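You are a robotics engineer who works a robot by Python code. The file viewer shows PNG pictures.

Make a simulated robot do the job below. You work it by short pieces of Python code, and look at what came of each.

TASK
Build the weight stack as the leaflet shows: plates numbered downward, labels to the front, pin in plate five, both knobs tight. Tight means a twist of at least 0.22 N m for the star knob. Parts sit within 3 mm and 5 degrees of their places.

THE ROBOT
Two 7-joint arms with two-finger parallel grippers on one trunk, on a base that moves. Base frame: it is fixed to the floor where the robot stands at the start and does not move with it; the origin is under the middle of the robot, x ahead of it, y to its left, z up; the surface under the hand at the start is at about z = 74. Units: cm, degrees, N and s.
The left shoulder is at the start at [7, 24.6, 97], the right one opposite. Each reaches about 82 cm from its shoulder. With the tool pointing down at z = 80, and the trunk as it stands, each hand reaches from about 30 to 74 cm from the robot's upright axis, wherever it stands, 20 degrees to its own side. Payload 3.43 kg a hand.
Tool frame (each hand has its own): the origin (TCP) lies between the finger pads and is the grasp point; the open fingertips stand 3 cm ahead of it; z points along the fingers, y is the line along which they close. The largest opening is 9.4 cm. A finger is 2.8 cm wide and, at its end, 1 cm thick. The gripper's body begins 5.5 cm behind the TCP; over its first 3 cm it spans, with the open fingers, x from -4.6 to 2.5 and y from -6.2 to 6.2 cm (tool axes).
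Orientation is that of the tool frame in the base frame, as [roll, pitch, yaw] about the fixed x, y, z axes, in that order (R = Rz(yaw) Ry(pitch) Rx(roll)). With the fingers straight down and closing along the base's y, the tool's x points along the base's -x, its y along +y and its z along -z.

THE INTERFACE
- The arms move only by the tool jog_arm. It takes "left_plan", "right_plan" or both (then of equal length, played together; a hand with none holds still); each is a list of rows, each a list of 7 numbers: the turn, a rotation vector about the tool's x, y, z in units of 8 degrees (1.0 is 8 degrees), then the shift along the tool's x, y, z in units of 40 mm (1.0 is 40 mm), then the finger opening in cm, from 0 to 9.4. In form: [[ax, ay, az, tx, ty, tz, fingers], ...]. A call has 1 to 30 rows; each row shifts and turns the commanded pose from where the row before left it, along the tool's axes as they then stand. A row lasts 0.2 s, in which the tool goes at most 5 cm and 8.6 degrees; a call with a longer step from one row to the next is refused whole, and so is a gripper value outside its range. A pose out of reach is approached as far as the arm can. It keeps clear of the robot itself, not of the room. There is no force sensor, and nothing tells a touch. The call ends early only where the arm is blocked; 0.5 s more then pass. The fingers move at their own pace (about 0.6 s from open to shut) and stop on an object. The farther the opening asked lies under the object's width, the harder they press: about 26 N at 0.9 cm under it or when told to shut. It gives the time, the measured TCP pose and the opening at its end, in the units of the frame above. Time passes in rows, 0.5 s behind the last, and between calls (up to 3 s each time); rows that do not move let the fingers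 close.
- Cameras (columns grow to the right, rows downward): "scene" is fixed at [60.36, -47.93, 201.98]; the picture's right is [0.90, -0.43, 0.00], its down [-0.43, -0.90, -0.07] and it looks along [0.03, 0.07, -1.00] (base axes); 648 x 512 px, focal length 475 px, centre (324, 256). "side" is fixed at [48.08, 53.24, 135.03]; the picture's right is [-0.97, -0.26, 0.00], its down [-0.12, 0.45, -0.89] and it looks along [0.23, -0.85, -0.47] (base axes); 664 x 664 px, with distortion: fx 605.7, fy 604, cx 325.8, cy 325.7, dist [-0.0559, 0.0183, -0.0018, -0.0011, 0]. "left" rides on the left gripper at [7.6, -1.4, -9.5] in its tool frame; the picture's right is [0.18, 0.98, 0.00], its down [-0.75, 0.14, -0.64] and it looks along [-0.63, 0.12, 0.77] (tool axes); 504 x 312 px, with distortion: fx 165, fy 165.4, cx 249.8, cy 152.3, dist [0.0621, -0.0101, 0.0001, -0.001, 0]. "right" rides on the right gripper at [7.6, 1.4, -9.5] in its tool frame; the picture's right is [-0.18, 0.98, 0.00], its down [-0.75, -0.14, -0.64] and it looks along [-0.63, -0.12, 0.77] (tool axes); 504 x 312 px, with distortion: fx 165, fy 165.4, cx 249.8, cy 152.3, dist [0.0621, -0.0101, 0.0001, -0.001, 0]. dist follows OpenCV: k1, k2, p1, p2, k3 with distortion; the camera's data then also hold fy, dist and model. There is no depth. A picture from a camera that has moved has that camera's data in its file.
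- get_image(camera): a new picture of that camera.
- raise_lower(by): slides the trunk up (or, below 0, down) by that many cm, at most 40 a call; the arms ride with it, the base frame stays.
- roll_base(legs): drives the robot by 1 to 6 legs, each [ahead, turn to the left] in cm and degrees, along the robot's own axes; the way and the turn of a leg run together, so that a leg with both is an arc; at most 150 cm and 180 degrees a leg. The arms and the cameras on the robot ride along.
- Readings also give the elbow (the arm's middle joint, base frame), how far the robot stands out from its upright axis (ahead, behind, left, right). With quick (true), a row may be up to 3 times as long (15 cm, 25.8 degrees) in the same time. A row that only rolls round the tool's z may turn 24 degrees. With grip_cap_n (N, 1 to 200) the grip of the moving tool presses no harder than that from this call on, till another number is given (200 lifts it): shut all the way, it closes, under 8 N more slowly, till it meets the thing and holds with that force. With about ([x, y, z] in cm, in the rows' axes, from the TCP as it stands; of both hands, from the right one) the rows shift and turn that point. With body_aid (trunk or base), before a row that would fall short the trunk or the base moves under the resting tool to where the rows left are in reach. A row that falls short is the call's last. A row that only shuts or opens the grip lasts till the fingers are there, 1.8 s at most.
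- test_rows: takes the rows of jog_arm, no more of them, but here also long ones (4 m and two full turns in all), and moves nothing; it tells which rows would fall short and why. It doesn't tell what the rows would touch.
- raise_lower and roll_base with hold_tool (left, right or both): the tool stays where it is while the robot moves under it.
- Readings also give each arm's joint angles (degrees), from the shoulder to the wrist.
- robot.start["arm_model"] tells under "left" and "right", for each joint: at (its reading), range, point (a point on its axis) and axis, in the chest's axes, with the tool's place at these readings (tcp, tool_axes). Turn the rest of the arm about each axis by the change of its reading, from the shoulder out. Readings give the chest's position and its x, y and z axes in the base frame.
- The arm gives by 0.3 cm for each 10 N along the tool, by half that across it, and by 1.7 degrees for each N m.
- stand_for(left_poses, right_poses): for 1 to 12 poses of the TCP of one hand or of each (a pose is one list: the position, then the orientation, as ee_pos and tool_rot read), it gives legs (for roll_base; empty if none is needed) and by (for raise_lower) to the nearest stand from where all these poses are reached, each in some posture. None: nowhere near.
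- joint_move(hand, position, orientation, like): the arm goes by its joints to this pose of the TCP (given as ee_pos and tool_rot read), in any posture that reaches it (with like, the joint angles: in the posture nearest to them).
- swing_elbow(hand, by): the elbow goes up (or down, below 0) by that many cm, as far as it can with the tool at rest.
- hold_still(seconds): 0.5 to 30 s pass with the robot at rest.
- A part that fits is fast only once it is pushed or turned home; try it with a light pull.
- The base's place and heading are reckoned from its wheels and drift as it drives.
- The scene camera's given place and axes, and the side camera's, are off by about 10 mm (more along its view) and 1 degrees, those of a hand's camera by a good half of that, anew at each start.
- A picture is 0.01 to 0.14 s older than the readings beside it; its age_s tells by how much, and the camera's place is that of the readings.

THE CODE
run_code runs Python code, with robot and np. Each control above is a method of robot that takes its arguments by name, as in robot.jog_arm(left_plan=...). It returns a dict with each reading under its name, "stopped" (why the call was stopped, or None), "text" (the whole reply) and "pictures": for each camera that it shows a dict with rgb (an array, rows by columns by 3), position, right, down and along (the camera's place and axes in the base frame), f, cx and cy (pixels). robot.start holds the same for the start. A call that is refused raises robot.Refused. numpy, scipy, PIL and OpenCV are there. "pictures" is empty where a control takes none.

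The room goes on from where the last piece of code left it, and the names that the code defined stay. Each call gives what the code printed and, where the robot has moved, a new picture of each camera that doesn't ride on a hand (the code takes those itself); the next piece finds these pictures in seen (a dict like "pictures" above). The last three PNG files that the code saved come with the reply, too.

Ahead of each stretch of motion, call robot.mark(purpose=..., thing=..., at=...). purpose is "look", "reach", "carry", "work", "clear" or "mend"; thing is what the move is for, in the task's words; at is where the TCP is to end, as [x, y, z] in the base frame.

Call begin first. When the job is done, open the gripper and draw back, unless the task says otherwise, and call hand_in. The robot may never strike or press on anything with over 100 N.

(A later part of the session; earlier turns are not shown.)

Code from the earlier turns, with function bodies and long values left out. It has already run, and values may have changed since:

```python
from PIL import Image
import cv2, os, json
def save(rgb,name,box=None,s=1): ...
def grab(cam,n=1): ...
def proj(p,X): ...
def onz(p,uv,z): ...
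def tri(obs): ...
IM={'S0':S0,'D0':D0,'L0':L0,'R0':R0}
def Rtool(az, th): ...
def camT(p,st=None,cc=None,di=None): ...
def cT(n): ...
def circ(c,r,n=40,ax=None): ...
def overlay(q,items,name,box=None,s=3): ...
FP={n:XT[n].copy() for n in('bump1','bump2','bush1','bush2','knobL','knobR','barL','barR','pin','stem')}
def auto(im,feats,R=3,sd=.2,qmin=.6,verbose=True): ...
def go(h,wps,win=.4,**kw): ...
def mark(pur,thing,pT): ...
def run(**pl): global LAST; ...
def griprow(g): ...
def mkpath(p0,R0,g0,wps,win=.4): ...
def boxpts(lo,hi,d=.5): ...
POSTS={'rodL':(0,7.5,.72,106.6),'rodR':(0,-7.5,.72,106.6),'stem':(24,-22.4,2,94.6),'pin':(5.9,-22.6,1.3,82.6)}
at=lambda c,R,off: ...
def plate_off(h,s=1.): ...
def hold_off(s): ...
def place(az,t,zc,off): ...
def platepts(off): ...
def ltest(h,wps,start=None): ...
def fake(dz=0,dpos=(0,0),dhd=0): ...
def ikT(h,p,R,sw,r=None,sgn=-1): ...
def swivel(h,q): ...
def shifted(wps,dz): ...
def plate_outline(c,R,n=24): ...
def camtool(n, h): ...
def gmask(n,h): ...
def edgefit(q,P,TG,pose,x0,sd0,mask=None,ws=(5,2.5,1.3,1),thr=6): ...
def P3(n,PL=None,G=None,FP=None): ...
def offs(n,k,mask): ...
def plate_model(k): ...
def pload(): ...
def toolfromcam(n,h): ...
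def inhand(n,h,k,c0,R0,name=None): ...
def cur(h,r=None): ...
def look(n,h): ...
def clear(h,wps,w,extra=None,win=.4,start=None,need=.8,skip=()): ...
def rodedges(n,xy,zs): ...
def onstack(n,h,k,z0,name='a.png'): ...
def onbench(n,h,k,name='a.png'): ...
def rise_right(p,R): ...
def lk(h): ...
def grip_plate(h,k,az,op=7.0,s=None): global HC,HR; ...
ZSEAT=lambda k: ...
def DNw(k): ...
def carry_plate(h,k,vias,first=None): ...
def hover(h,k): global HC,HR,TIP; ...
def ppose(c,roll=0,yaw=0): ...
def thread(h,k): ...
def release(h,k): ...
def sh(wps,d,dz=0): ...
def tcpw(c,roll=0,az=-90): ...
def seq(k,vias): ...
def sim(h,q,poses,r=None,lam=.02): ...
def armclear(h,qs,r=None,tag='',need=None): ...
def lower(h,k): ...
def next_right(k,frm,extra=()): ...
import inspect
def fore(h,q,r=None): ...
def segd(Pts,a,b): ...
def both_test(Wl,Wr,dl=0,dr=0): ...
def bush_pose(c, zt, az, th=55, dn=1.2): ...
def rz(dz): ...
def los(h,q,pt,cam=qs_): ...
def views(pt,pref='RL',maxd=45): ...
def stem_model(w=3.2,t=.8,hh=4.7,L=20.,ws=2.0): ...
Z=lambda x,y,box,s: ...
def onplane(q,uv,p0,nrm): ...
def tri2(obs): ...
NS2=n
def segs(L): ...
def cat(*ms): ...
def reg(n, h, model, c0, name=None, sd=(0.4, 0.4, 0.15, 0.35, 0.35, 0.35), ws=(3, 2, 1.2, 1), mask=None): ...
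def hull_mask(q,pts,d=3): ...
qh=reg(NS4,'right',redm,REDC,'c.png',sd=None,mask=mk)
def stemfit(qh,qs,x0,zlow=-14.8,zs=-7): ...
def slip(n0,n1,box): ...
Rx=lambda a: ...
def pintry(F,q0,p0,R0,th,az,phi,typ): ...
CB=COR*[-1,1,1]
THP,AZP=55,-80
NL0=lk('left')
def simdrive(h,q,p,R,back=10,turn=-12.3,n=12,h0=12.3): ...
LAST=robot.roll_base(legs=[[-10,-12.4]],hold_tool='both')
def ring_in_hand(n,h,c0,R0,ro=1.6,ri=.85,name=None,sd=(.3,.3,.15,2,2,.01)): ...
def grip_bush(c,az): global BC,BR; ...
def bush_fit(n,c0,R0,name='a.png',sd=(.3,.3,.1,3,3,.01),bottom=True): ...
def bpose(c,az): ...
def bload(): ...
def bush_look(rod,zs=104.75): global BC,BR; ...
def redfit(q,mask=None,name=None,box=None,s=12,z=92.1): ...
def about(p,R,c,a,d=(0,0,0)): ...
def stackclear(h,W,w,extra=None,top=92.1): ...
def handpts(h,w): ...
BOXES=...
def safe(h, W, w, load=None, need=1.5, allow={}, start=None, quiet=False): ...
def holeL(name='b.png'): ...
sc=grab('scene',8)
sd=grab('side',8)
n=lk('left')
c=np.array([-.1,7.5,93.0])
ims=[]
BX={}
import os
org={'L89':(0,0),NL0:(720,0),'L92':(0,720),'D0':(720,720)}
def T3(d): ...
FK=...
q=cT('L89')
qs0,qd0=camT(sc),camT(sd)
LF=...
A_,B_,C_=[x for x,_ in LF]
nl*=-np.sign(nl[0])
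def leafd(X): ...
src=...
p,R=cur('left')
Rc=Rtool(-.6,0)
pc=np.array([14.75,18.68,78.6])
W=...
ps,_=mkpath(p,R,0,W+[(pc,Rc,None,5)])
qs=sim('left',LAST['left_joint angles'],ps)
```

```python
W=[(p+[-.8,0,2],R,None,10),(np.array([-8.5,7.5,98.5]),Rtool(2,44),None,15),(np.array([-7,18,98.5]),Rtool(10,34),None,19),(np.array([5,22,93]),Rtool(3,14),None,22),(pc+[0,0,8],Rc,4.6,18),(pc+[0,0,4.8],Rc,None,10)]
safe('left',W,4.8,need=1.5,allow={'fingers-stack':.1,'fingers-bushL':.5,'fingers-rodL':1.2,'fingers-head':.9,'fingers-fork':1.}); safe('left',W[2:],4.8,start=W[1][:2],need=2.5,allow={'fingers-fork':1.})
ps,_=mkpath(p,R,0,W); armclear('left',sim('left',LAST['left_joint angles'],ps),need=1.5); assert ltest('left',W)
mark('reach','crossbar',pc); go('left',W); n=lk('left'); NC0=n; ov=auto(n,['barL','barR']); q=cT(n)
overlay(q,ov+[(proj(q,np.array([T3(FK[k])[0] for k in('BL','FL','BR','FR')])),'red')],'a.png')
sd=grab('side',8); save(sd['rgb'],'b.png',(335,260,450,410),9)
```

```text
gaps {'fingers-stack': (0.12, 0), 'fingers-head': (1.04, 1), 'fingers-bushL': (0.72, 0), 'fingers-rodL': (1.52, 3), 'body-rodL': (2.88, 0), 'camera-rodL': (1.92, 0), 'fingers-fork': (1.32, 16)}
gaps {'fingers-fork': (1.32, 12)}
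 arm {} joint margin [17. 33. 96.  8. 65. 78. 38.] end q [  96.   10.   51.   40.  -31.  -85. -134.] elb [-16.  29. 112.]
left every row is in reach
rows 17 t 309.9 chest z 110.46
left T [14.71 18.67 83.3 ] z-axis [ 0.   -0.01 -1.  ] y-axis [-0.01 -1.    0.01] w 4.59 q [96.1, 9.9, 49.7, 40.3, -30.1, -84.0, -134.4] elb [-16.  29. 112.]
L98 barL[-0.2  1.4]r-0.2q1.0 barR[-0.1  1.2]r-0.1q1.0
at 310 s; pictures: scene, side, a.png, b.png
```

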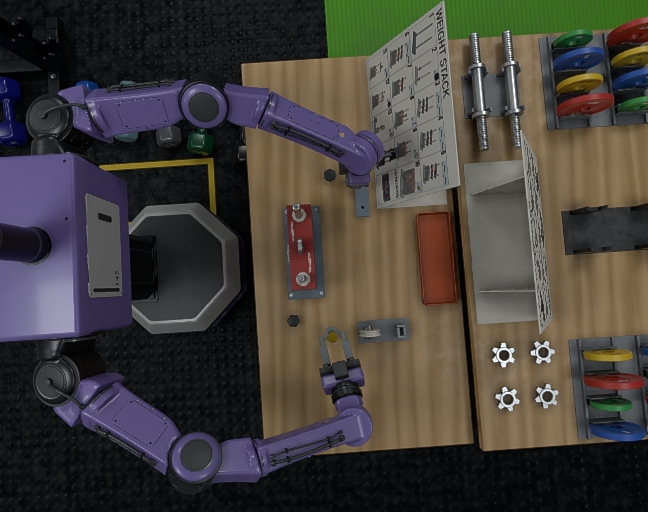

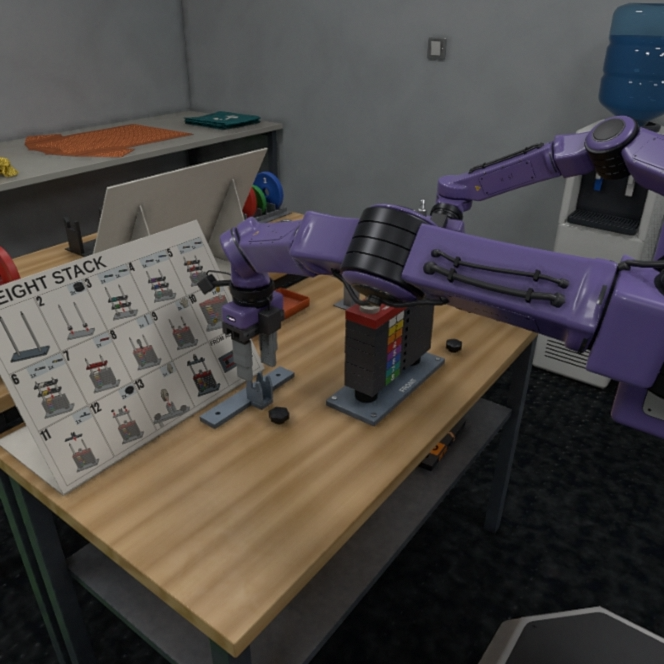

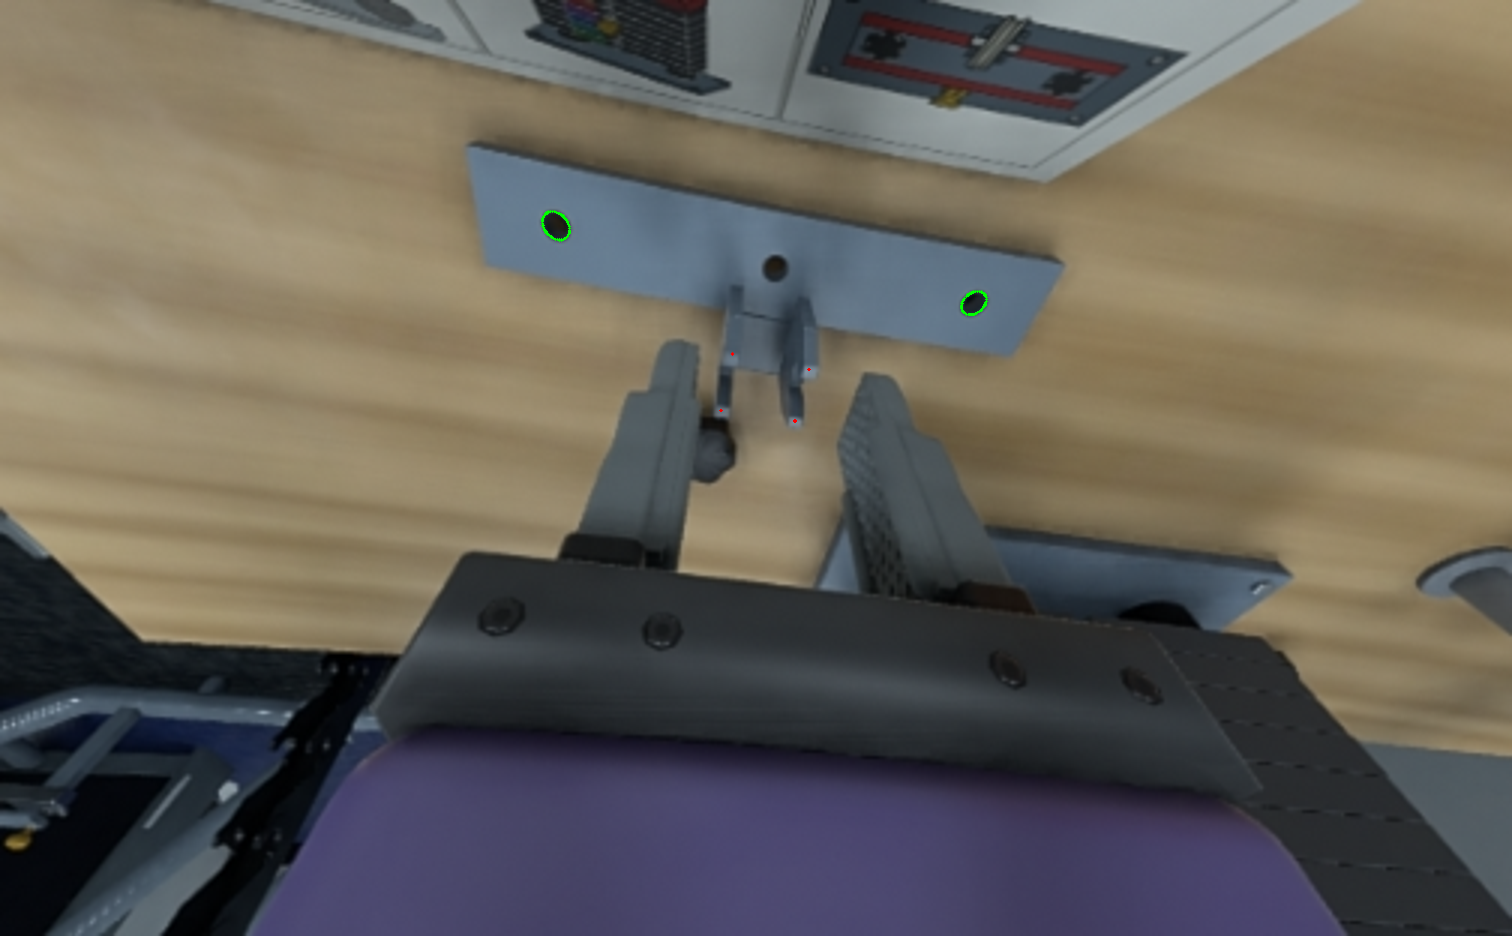

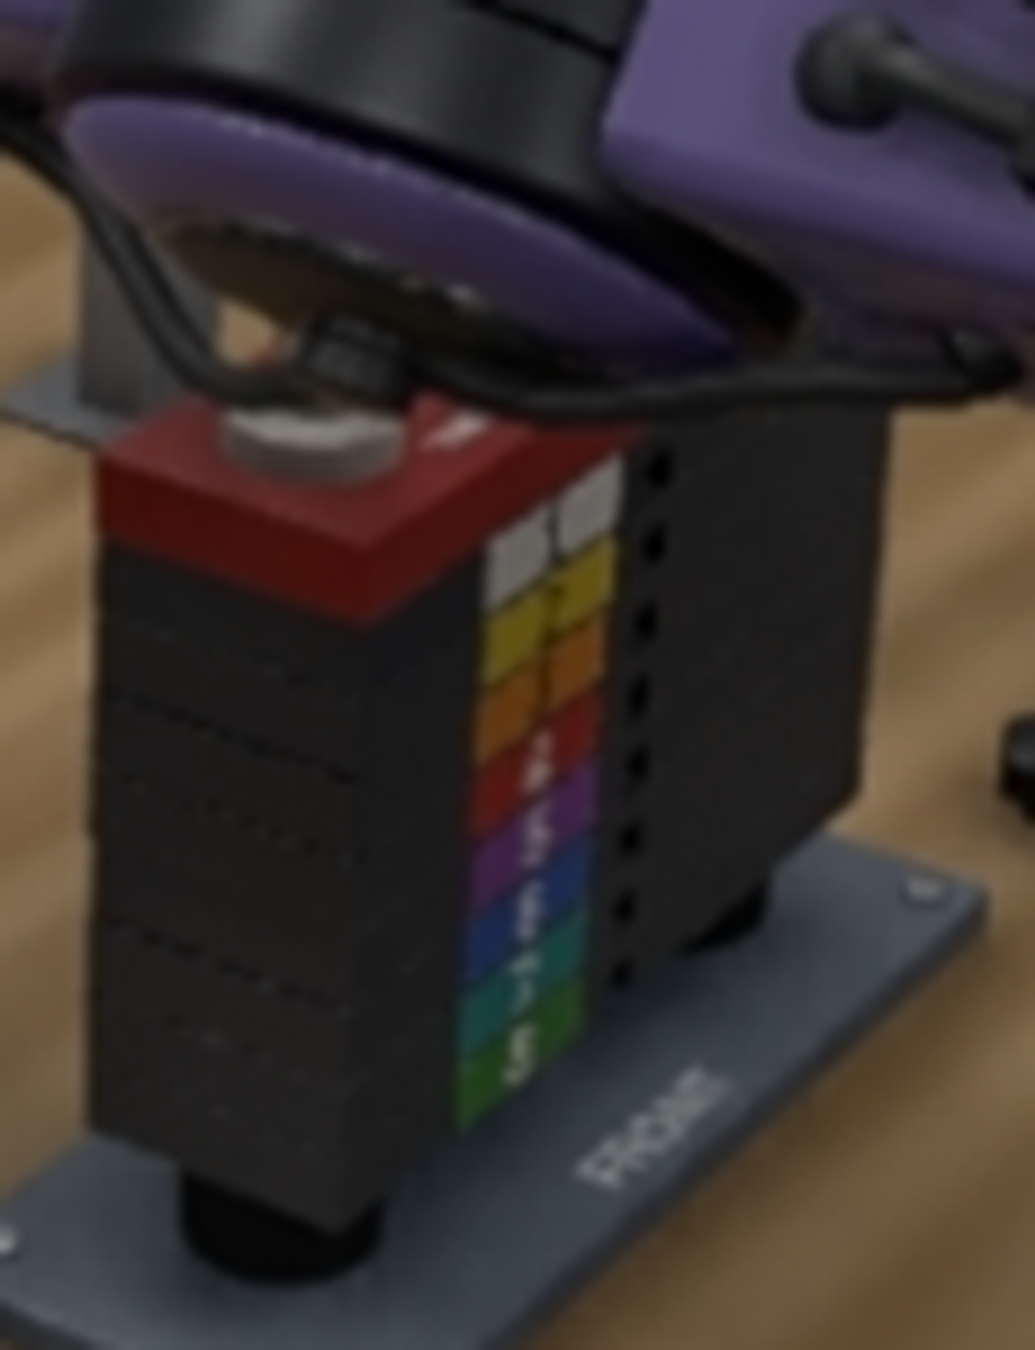

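```python
sd=grab('side',14); q=camT(sd); bx=(335,260); ex=np.array([1.,0,0])
for k,xy in enumerate(((658,465),(654,542),(646,620),(637,693),(637,765),(629,838),(624,907),(622,972)),1): print(k,onplane(q,Z(*xy,bx,9),[-2.9,0,0],ex))
for nm,xy in dict(l1top=(622,456),l1bot=(619,540),l4bot=(602,765),l5bot=(597,840),l8bot=(585,1025),l1topL=(487,540),l8botL=(457,1135)).items(): print(nm,onplane(q,Z(*xy,bx,9),[-2.9,0,0],ex))
im=np.clip(sd['rgb'].astype(float)*3.2,0,255).astype(np.uint8); q2=dict(q); q2['rgb']=im
overlay(q2,[(proj(q,np.array([[-2.9,v,92.1-1.61*k] for k in range(10) for v in(-1.5,-1,1)])),'red')],'a.png',(385,300,425,380),18)
q=cT('L90'); im=np.clip(q['rgb'].astype(float)*2.5,0,255).astype(np.uint8); q2=dict(q); q2['rgb']=im; overlay(q2,[(proj(q,np.array([[2.8,v,92.1-1.61*k] for k in range(10) for v in(-1.5,-1,1)])),'red')],'b.png',(310,110,400,190),14)
```

```text
1 [-2.9   0.04 89.63]
2 [-2.9  -0.03 87.99]
3 [-2.9   0.05 86.36]
4 [-2.9   0.18 84.83]
5 [-2.9  -0.04 83.15]
6 [-2.9   0.05 81.57]
7 [-2.9   0.04 80.  ]
8 [-2.9  -0.09 78.45]
l1top [-2.9   1.45 90.38]
l1bot [-2.9   1.33 88.59]
l4bot [-2.9   1.34 83.78]
l5bot [-2.9   1.32 82.12]
l8bot [-2.9   1.25 77.89]
l1topL [-2.9   6.15 90.58]
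l8botL [-2.9  5.9 77.8]
Traceback (most recent call last):
  File "code144", line 6, in <module>
    q=cT('L90'); im=np.clip(q['rgb'].astype(float)*2.5,0,255).astype(np.uint8); q2=dict(q); q2['rgb']=im; overlay(q2,[(proj(q,np.array([[2.8,v,92.1-1.61*k] for k in range(10) for v in(-1.5,-1,1)])),'red')],'b.png',(310,110,400,190),14)
  File "code13", line 14, in cT
    def cT(n): return camT(IM[n],di=DI.get(n))
                           ~~^^^
KeyError: 'L90'
at 310 s; pictures: a.png
```

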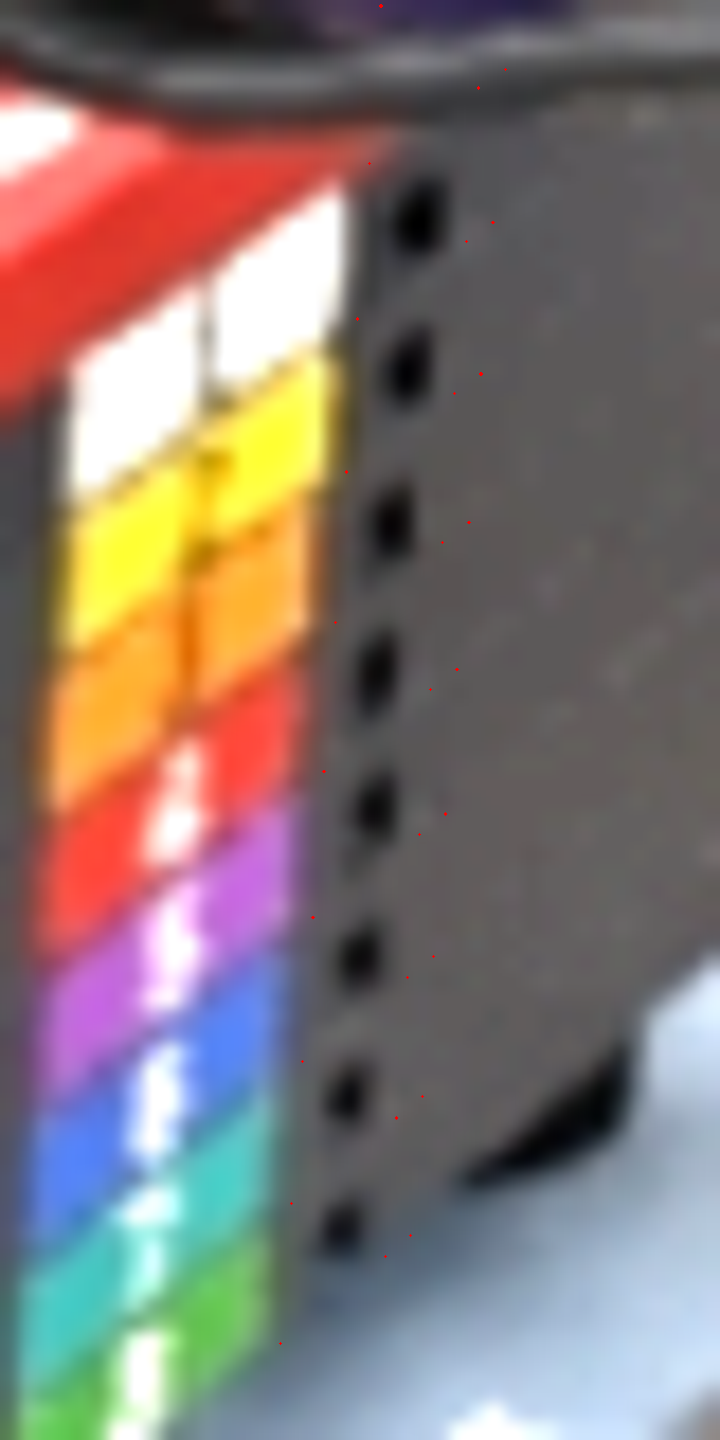

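```python
def rectify(q,u,v0,v1,z0,z1,s=60,gain=1):
    V,Zz=np.meshgrid(np.linspace(v1,v0,int((v1-v0)*s)),np.linspace(z1,z0,int((z1-z0)*s))); uv=proj(q,np.c_[np.full(V.size,u),V.ravel(),Zz.ravel()]).reshape(*V.shape,2).astype(np.float32)
    im=np.clip(cv2.remap(q['rgb'],uv[...,0],uv[...,1],cv2.INTER_CUBIC).astype(float)*gain,0,255).astype(np.uint8)
    for k in range(10):
        y=int((z1-(92.1-1.61*k))*s)
        if 0<=y<im.shape[0]: im[y,:15]=im[y,-15:]=(255,0,0)
    im[::10,int(v1*s)]=(0,255,0); return im
print([k for k in IM][-22:])
A=[rectify(cT('L91'),2.8,-2.5,2.5,77,93,gain=3),rectify(camT(sd),-2.9,-2.5,2.5,77,93,gain=3.2),rectify(cT('L89'),-2.95,-2.5,2.5,77,93,gain=3)]
q=dict(qh); off=np.array([0,.25,109.59-92.1]); q['position']=q['position']-off; A.append(rectify(q,-.5,-2.5,2.5,77,93,gain=1.5))
q=dict(cT(NS2)); q['position']=q['position']-np.array([0,-22.5,90.57-92.1]); A.append(rectify(q,23.6,-2.5,2.5,77,93,gain=1.2))
Image.fromarray(np.hstack(A)).save('a.png')
```

```text
['L77', 'L78', 'L79', 'L80', 'L81', 'L82', 'R83', 'L84', 'L85', 'R86', 'L87', 'R88', 'L89', 'R90', 'L91', 'L92', 'L93', 'L94', 'L95', 'L96', 'L97', 'L98']
at 310 s; pictures: a.png
```

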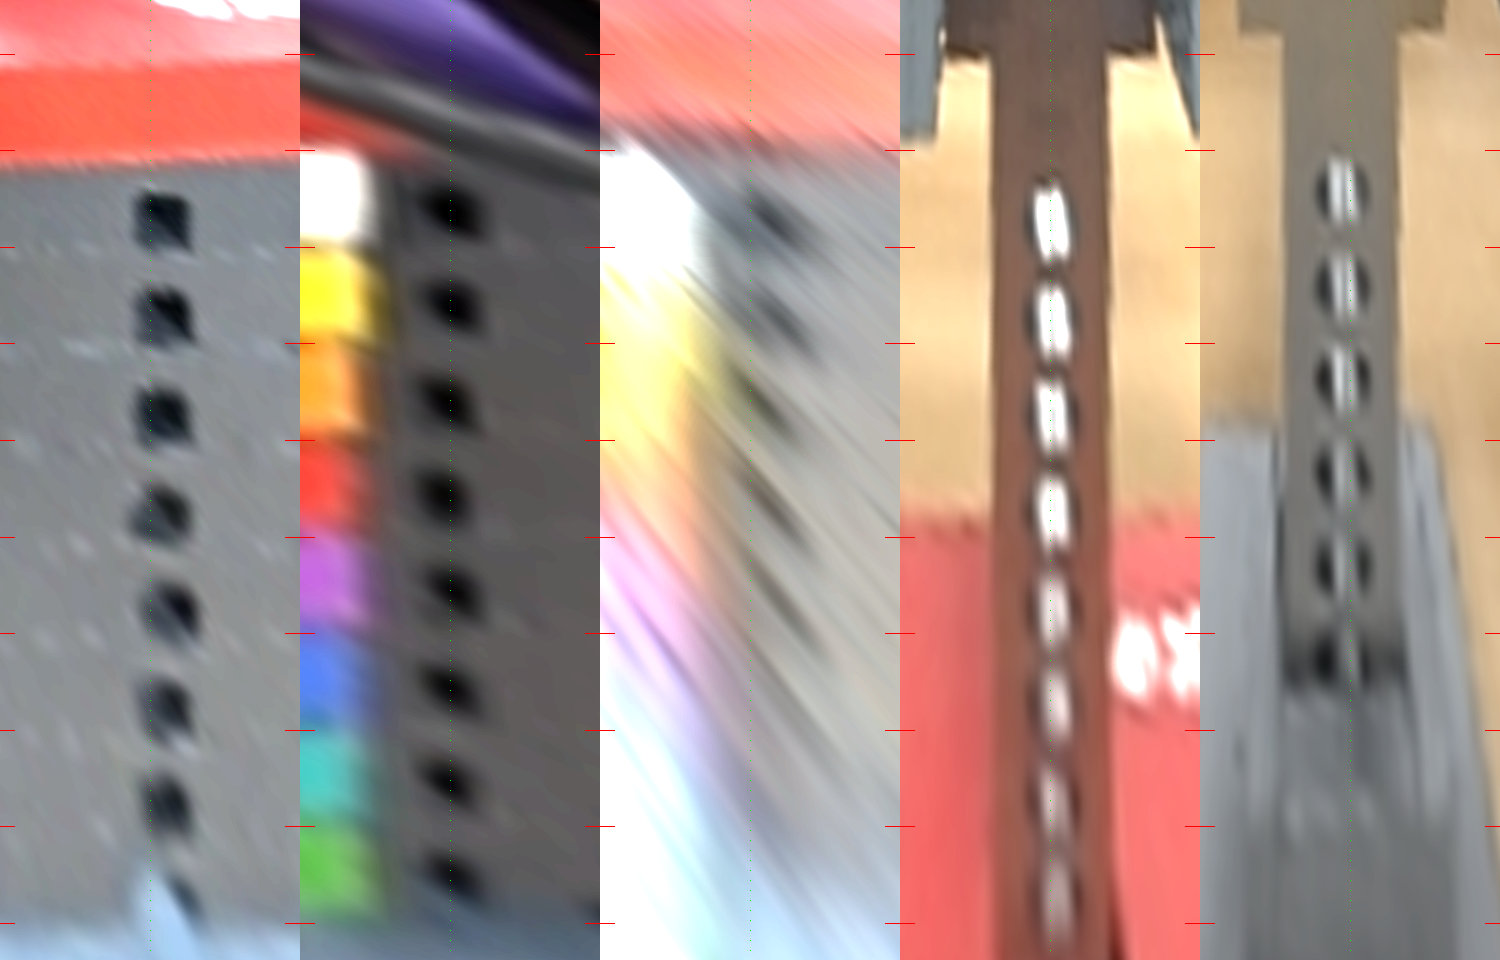

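```python
n=lk('right'); q=cT(n)
def knob_sil(c,cam,prof):   # silhouette points of a turned part on a vertical axis
    d=cam-c; d[2]=0; d/=np.linalg.norm(d); s=np.array([-d[1],d[0],0]); L=[]
    for z0,z1,r,m in prof:
        for k in(1,-1): L.append((k*r*s+[0,0,z0],k*r*s+[0,0,z1],m))
    return segs(L)
c0=np.array([5.89,-22.51,0]); P,TG=knob_sil(c0.copy(),q['position'],[(77.8,79.7,1.0,14),(80.1,80.45,1.2,4),(82.0,82.45,1.3,4)])
x,c,R_,e,st=edgefit(q,P,TG,lambda x:(c0+[x[0],x[1],0],np.eye(3)),np.zeros(2),np.array([.3,.1]),None,ws=(3,2,1.2)); print(c,st); overlay(q,[e,(proj(q,P+c),'red')],'a.png',(200,0,280,100),10)
Rp=Rtool(AZP,-THP); pp=at([c[0],c[1],80.2],Rp,CB); POSTS.pop('pin',None); p,R=cur('right'); print(p,pp)
safe('right',[(pp,Rp,None,6)],4.2,need=1.5,allow={'fingers-pulley':.3,'body-pulley':1})
mark('reach','pin',pp); go('right',[(pp+[0,0,3.3],Rp,None,5),(pp,Rp,None,6)]); e=cur('right')[0]-pp; print('err',e); assert np.linalg.norm(e)<.4
n=lk('right'); NP2=n; save(cT(n)['rgb'],'b.png',(190,40,310,180),8)
```

```text
[  6.07 -23.58   0.  ] (35, 0.06)
[  6.33 -24.08  88.04] [  6.36 -25.21  83.07]
gaps {'fingers-pulley': (0.0, 6)}
Traceback (most recent call last):
  File "code146", line 10, in <module>
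    safe('right',[(pp,Rp,None,6)],4.2,need=1.5,allow={'fingers-pulley':.3,'body-pulley':1})
    ~~~~^^^^^^^^^^^^^^^^^^^^^^^^^^^^^^^^^^^^^^^^^^^^^^^^^^^^^^^^^^^^^^^^^^^^^^^^^^^^^^^^^^^
RuntimeError: too close: {'fingers-pulley': (0.0, 6)}
at 310 s; pictures: a.png
```

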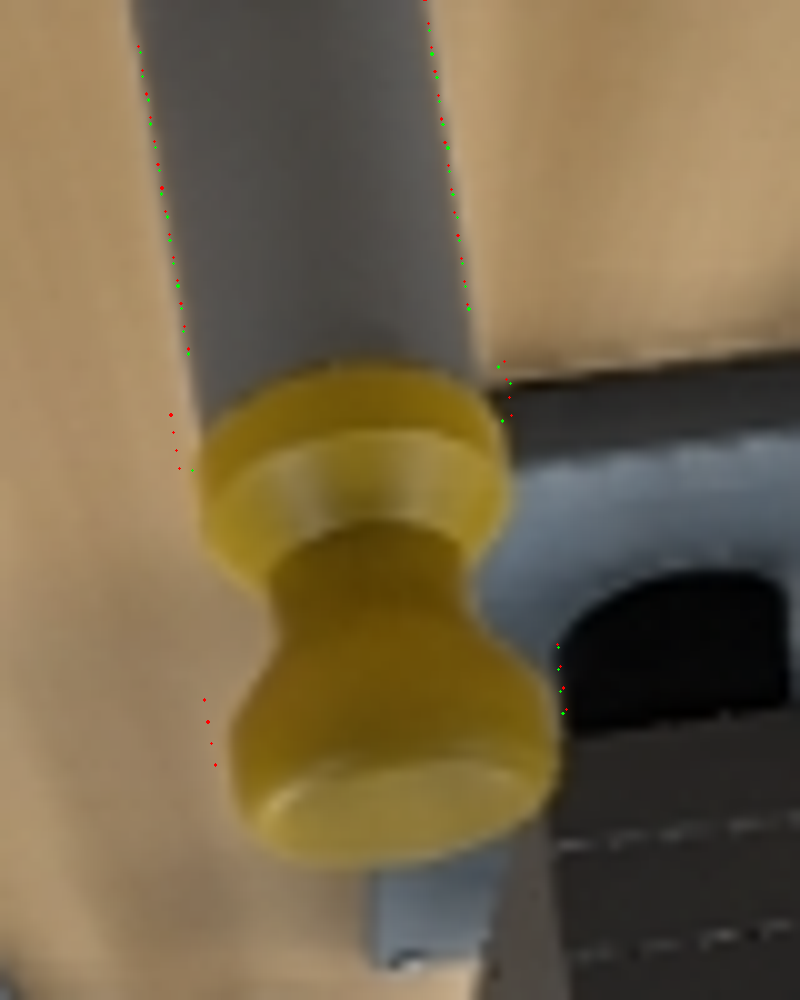

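```python
P,TG=knob_sil(c0.copy(),q['position'],[(77.8,79.7,1.09,14),(80.1,80.45,1.2,4),(82.0,82.45,1.3,4)])
x,c,R_,e,st=edgefit(q,P,TG,lambda x:(c0+[x[0],x[1],0],np.eye(3)),np.zeros(2),np.array([.3,.01]),None,ws=(3,2,1.2)); print(c,st)
BOXES['pulley']=([11.0,-23.5,74],[17,-21.5,81.6]); BOXES['cradle']=([12.3,-24.4,74],[15.7,-20.6,79.8]); BOXES['holder']=([22.8,-24.2,74],[25.2,-20.8,80.2]); BOXES['tube']=([4.8,-23.6,74],[7,-21.4,80.0]); BOXES['knobR']=([-5.8,-20,74],[-2.1,-16.4,75.7]); BOXES['knobL']=([6.7,18.6,74],[10.3,22.2,75.7])
overlay(q,[proj(q,boxpts(*BOXES['pulley'],1))],'c.png',(0,0,200,120),6)
pp=at([c[0],c[1],80.2],Rp,CB); print(pp); safe('right',[(pp,Rp,None,6)],4.2,need=1.5,allow={'fingers-pulley':.7,'fingers-tube':.5})
mark('reach','pin',pp); go('right',[(pp+[0,0,3.3],Rp,None,5),(pp,Rp,None,6)]); e=cur('right')[0]-pp; print('err',e); assert np.linalg.norm(e)<.4
n=lk('right'); NP2=n; save(cT(n)['rgb'],'b.png',(190,40,310,180),8)
```

```text
[  5.99 -22.51   0.  ] (44, 0.12)
[  6.28 -24.14  83.07]
gaps {'fingers-pulley': (0.72, 6), 'fingers-tube': (0.9, 8), 'fingers-cradle': (2.51, 6)}
rows 7 t 312.3 chest z 110.46
right T [  6.2  -24.23  83.19] z-axis [-0.14  0.81 -0.57] y-axis [-0.98 -0.17  0.  ] w 4.21 q [93.5, 37.1, 44.3, 51.8, 27.1, -92.5, -91.3] elb [-21. -39. 110.]
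err [-0.08 -0.09  0.12]
at 312 s; pictures: scene, side, c.png, b.png
```

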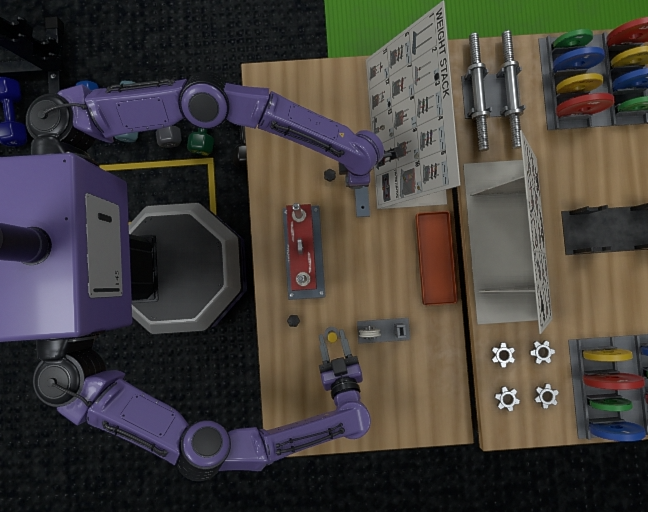

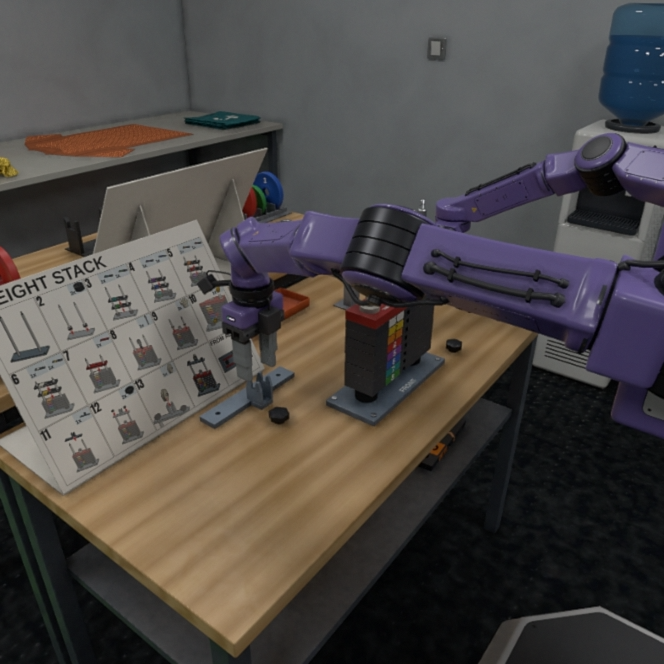

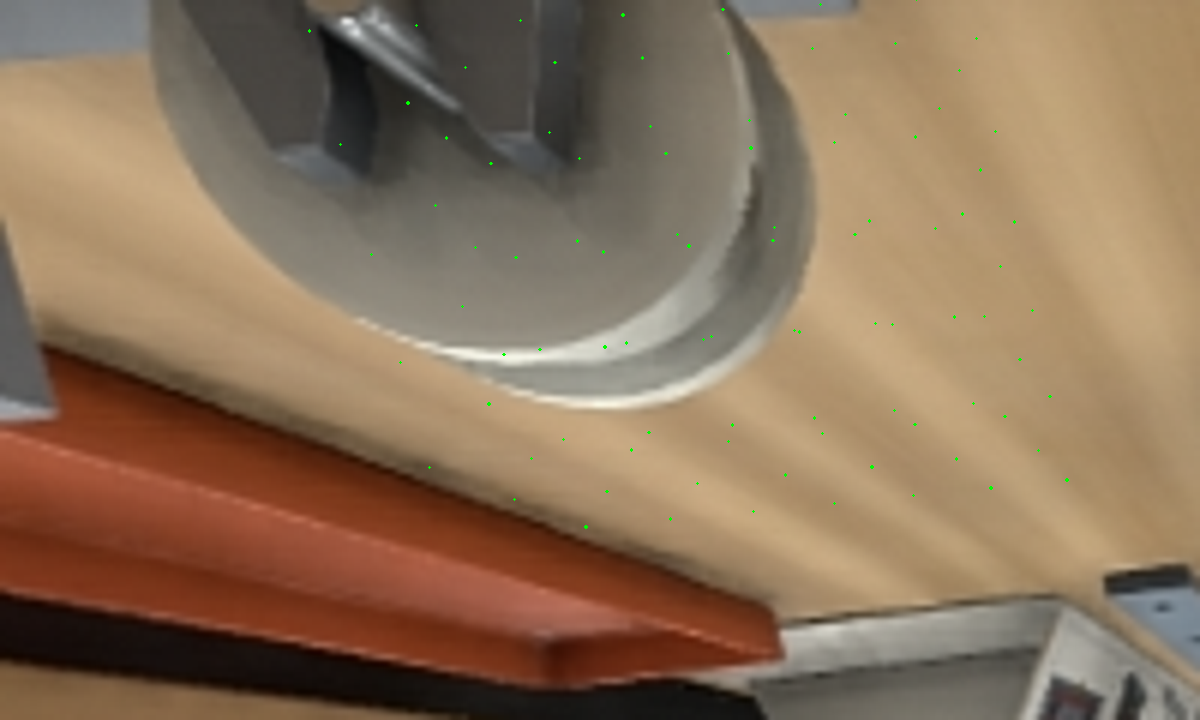

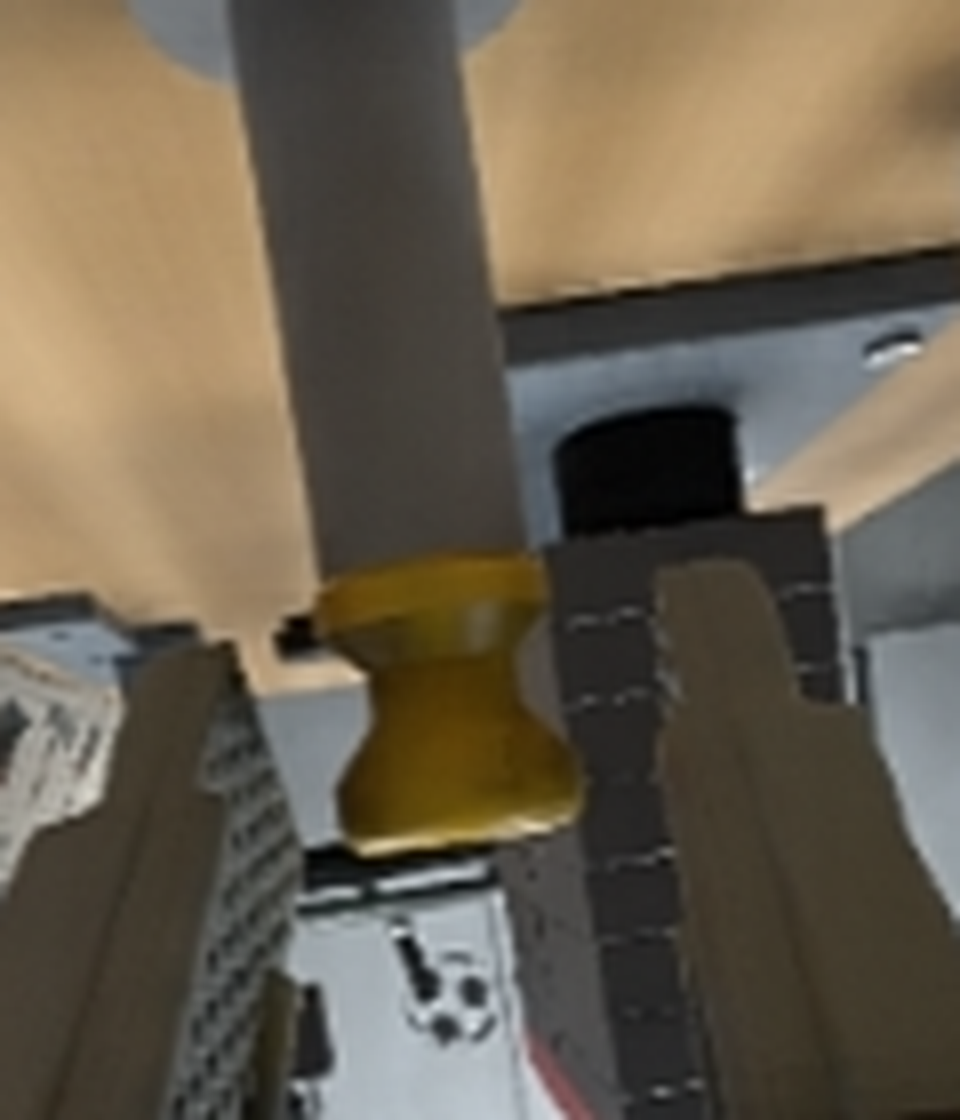

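```python
run(right=griprow(0)); assert 2.1<LAST['right_width']<2.8
n=lk('right'); NP3=n; save(cT(n)['rgb'],'a.png',(190,40,310,180),8)
p,R=cur('right'); PB=R.T@(np.array([5.95,-22.51,80.0])-p); PD=R.T@np.array([0,0,-1.]); print(PB,PD); PB[1]=0.04
def pinload(L=5.8): return np.vstack([PB+PD*s+d for s in np.linspace(0,L,8) for d in circ(np.zeros(3),.4,8,np.c_[[0,1,0],np.cross(PD,[0,1,0]),PD])[0]])
Ri=Rtool(0,90-THP)
def pinpose(tip,R=None,L=5.7): R=Ri if R is None else R; return np.array(tip,float)-R@(PB+PD*L),R
for nm,mid in dict(a=[(np.array([-1,-21,91]),Rtool(AZP+35,-5),None,20),(*pinpose([-5.5,-8,85]),None,20)],
   b=[(np.array([-2,-23,91]),Rtool(-30,5),None,20),(np.array([-10,-15,88]),Rtool(5,33),None,20)],
   c=[(np.array([1,-23,92]),Rtool(-55,0),None,20),(np.array([-5,-20,90]),Rtool(-5,25),None,20),(*pinpose([-5.5,-8,84]),None,20)]).items():
    W=[(p+[0,0,7],R,None,9)]+mid+[(*pinpose([-4.1,0,83]),None,12)]
    safe('right',W,2.5,pinload(),quiet=True); ps,_=mkpath(p,R,0,W+[(*pinpose([2.8,0,83]),None,5)]); qs=sim('right',LAST['right_joint angles'],ps); armclear('right',qs,tag=nm); print(len(ps),'j6',np.array(qs)[::2,5].round(0),'j2',np.array(qs)[::2,1].round(0)); ltest('right',W+[pinpose([2.8,0,83])])
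```

```text
rows 1 t 312.8 chest z 110.46
right T [  6.23 -24.25  83.23] z-axis [-0.14  0.81 -0.57] y-axis [-0.98 -0.17  0.  ] w 2.45 q [93.4, 37.1, 44.3, 51.7, 27.1, -92.6, -91.2] elb [-21. -39. 109.]
[ 1.68 -0.06  3.23] [ 0.82 -0.    0.57]
gaps {'fingers-pulley': (1.6, 0), 'fingers-tube': (0.45, 0), 'load-tube': (0.0, 0), 'load-table': (0.27, 0), 'fingers-stack': (2.74, 17), 'load-stack': (0.5, 21)}
a arm {} joint margin [ 16.   7. 103.   4.  51.  71.  81.] end q [138. -15.  36. 117. -99. -39. -35.] elb [-25. -14. 129.]
33 j6 [-93. -93. -93. -87. -80. -74. -67. -53. -38. -22. -37. -41. -45. -43. -41. -39. -39.] j2 [ 37.  39.  41.  40.  38.  35.  30.  26.  16.  -3.  -7. -14. -15. -16. -15. -15. -15.]
right every row is in reach
gaps {'fingers-pulley': (1.6, 0), 'fingers-tube': (0.45, 0), 'load-tube': (0.0, 0), 'load-table': (0.27, 0), 'load-stack': (0.0, 23), 'load-rodR': (1.54, 24)}
b arm {} joint margin [ 21.  19. 101.   4.  47.  71.  76.] end q [128.  -1.  42. 117. -99. -55. -39.] elb [-21. -21. 126.]
36 j6 [-93. -93. -93. -88. -82. -75. -68. -61. -49. -36. -41. -50. -55. -59. -60. -58. -56. -55.] j2 [37. 39. 41. 41. 40. 39. 36. 33. 30. 24. 23. 18.  9. -0. -4. -3. -2. -2.]
right every row is in reach
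gaps {'fingers-pulley': (1.6, 0), 'fingers-tube': (0.45, 0), 'load-tube': (0.0, 0), 'load-table': (0.27, 0), 'load-stack': (0.17, 24)}
c arm {} joint margin [ 19.  16. 103.   3.  52.  71.  81.] end q [131.  -5.  40. 117. -99. -51. -38.] elb [-22. -19. 127.]
36 j6 [-93. -93. -92. -85. -78. -71. -65. -56. -47. -38. -31. -44. -56. -56. -56. -54. -52. -51.] j2 [37. 39. 41. 40. 38. 33. 27. 26. 26. 24. 18. 13.  3. -4. -7. -6. -5. -5.]
right every row is in reach
at 313 s; pictures: scene, side, a.png
```

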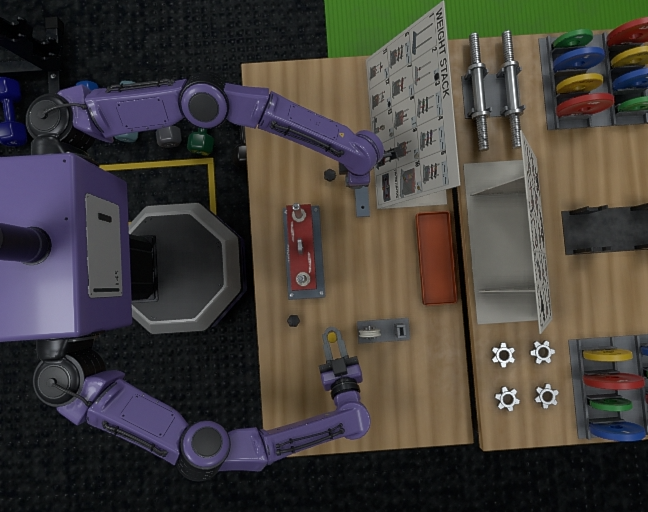

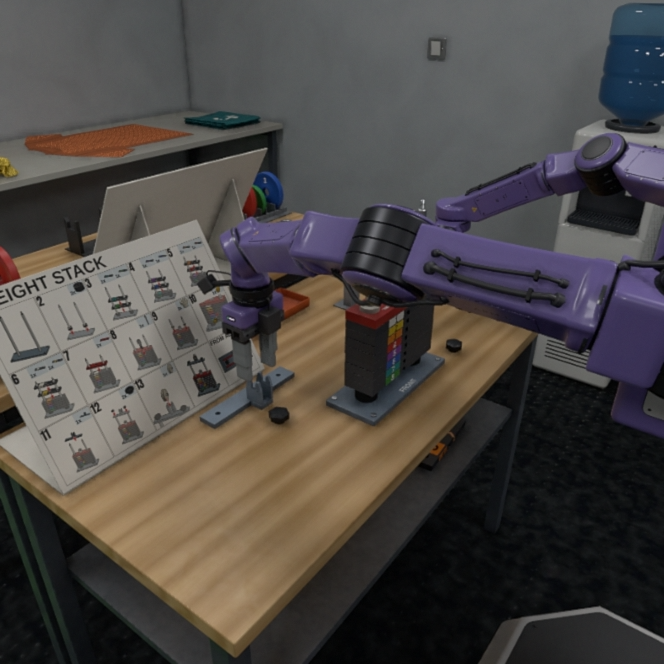

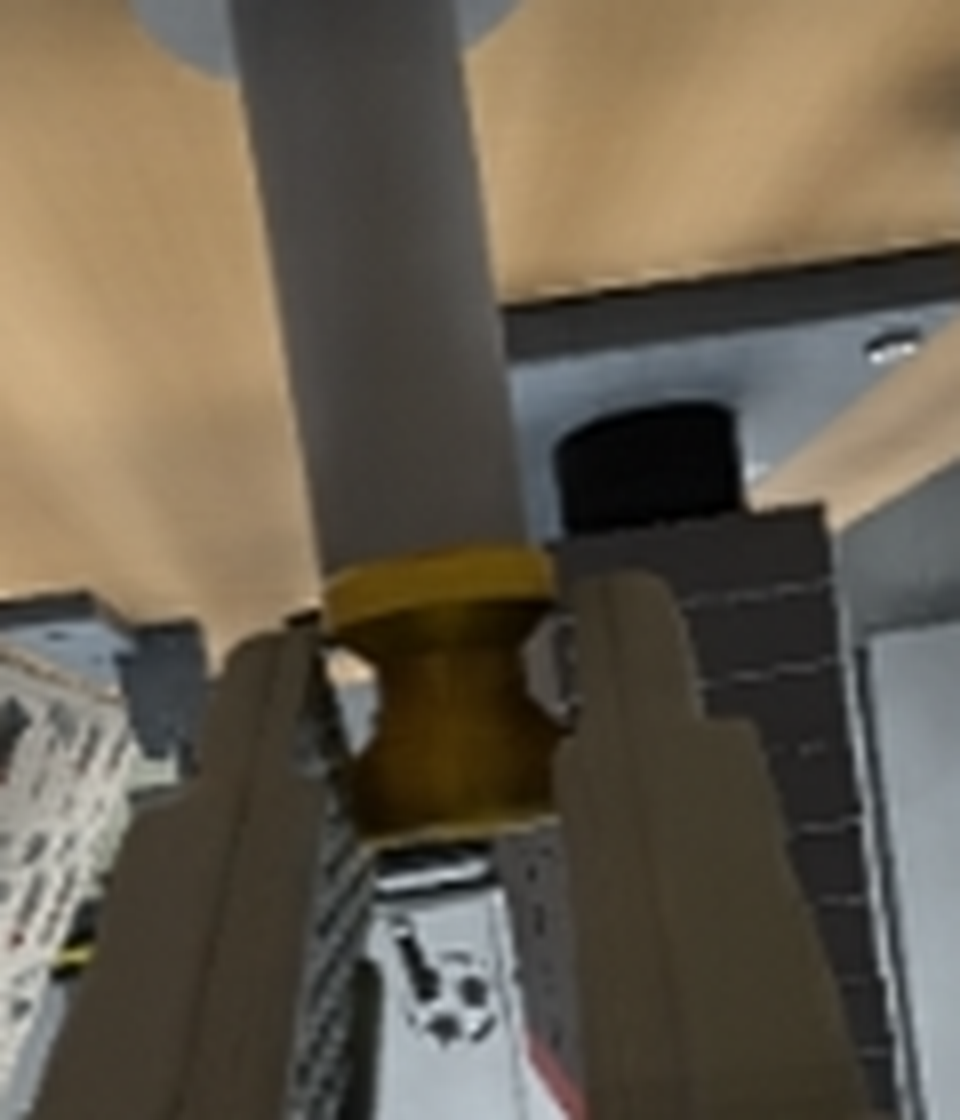

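```python
W=[(p+[0,0,7.2],R,None,9),(np.array([-1,-23.5,91]),Rtool(-35,0),None,20),(np.array([-13,-16,88]),Rtool(0,18),None,20),(np.array([-14.8,-7,86]),Rtool(0,27),None,18),(*pinpose([-4.6,0,83]),None,10)]
safe('right',W,2.5,pinload(),need=1.4,allow={'fingers-tube':.3,'load-tube':-1,'load-table':0}); ps,_=mkpath(p,R,0,W+[(*pinpose([2.8,0,83]),None,5)]); qs=sim('right',LAST['right_joint angles'],ps); armclear('right',qs,need=2); print(len(ps),'j6',np.array(qs)[::2,5].round(0),'j4',np.array(qs)[::2,3].round(0)); assert ltest('right',W+[pinpose([2.8,0,83])])
assert np.array(qs)[:,3].max()<141 and np.array(qs)[:,5].max()<-15
mark('carry','pin',pinpose([2.8,0,83])[0]); go('right',W); n=lk('right'); NP4=n; q=cT(n); p,R=cur('right')
GV=np.array([[-2.9,v,z] for v,z in((.48,82.5),(-.48,82.5),(.48,83.5),(-.48,83.5))]); q2=dict(q); q2['rgb']=np.clip(q['rgb']*1.6,0,255).astype(np.uint8)
overlay(q2,[proj(q,GV),(proj(q,np.array([p+R@(PB+PD*s) for s in np.arange(0,5.8,.95)])),'red')],'a.png',(185,0,305,160),9)
sd=grab('side',12); qq=camT(sd); q2=dict(qq); q2['rgb']=np.clip(sd['rgb']*2.,0,255).astype(np.uint8); overlay(q2,[proj(qq,GV),(proj(qq,np.array([p+R@(PB+PD*s) for s in np.arange(0,5.8,.95)])),'red')],'b.png',(385,310,485,390),14)
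```

```text
gaps {'fingers-pulley': (1.6, 0), 'fingers-tube': (0.45, 0), 'load-tube': (0.0, 0), 'load-table': (0.27, 0), 'load-stack': (1.5, 28)}
 arm {} joint margin [ 21.  15. 102.   4.  64.  71.  77.] end q [131.  -5.  40. 117. -99. -50. -38.] elb [-22. -19. 128.]
35 j6 [-93. -93. -93. -89. -84. -77. -71. -63. -52. -42. -40. -48. -53. -55. -54. -52. -50. -50.] j4 [ 52.  56.  60.  67.  75.  85.  94. 105. 120. 134. 140. 137. 132. 128. 125. 122. 119. 117.]
right every row is in reach
rows 27 t 318.6 chest z 110.42
right T [-13.39   0.18  84.42] z-axis [ 0.57 -0.01 -0.82] y-axis [-0.01 -1.    0.  ] w 2.45 q [135.2, -8.9, 45.3, 128.0, -98.8, -56.4, -23.1] elb [-24. -17. 129.]
at 319 s; pictures: scene, side, a.png, b.png
```

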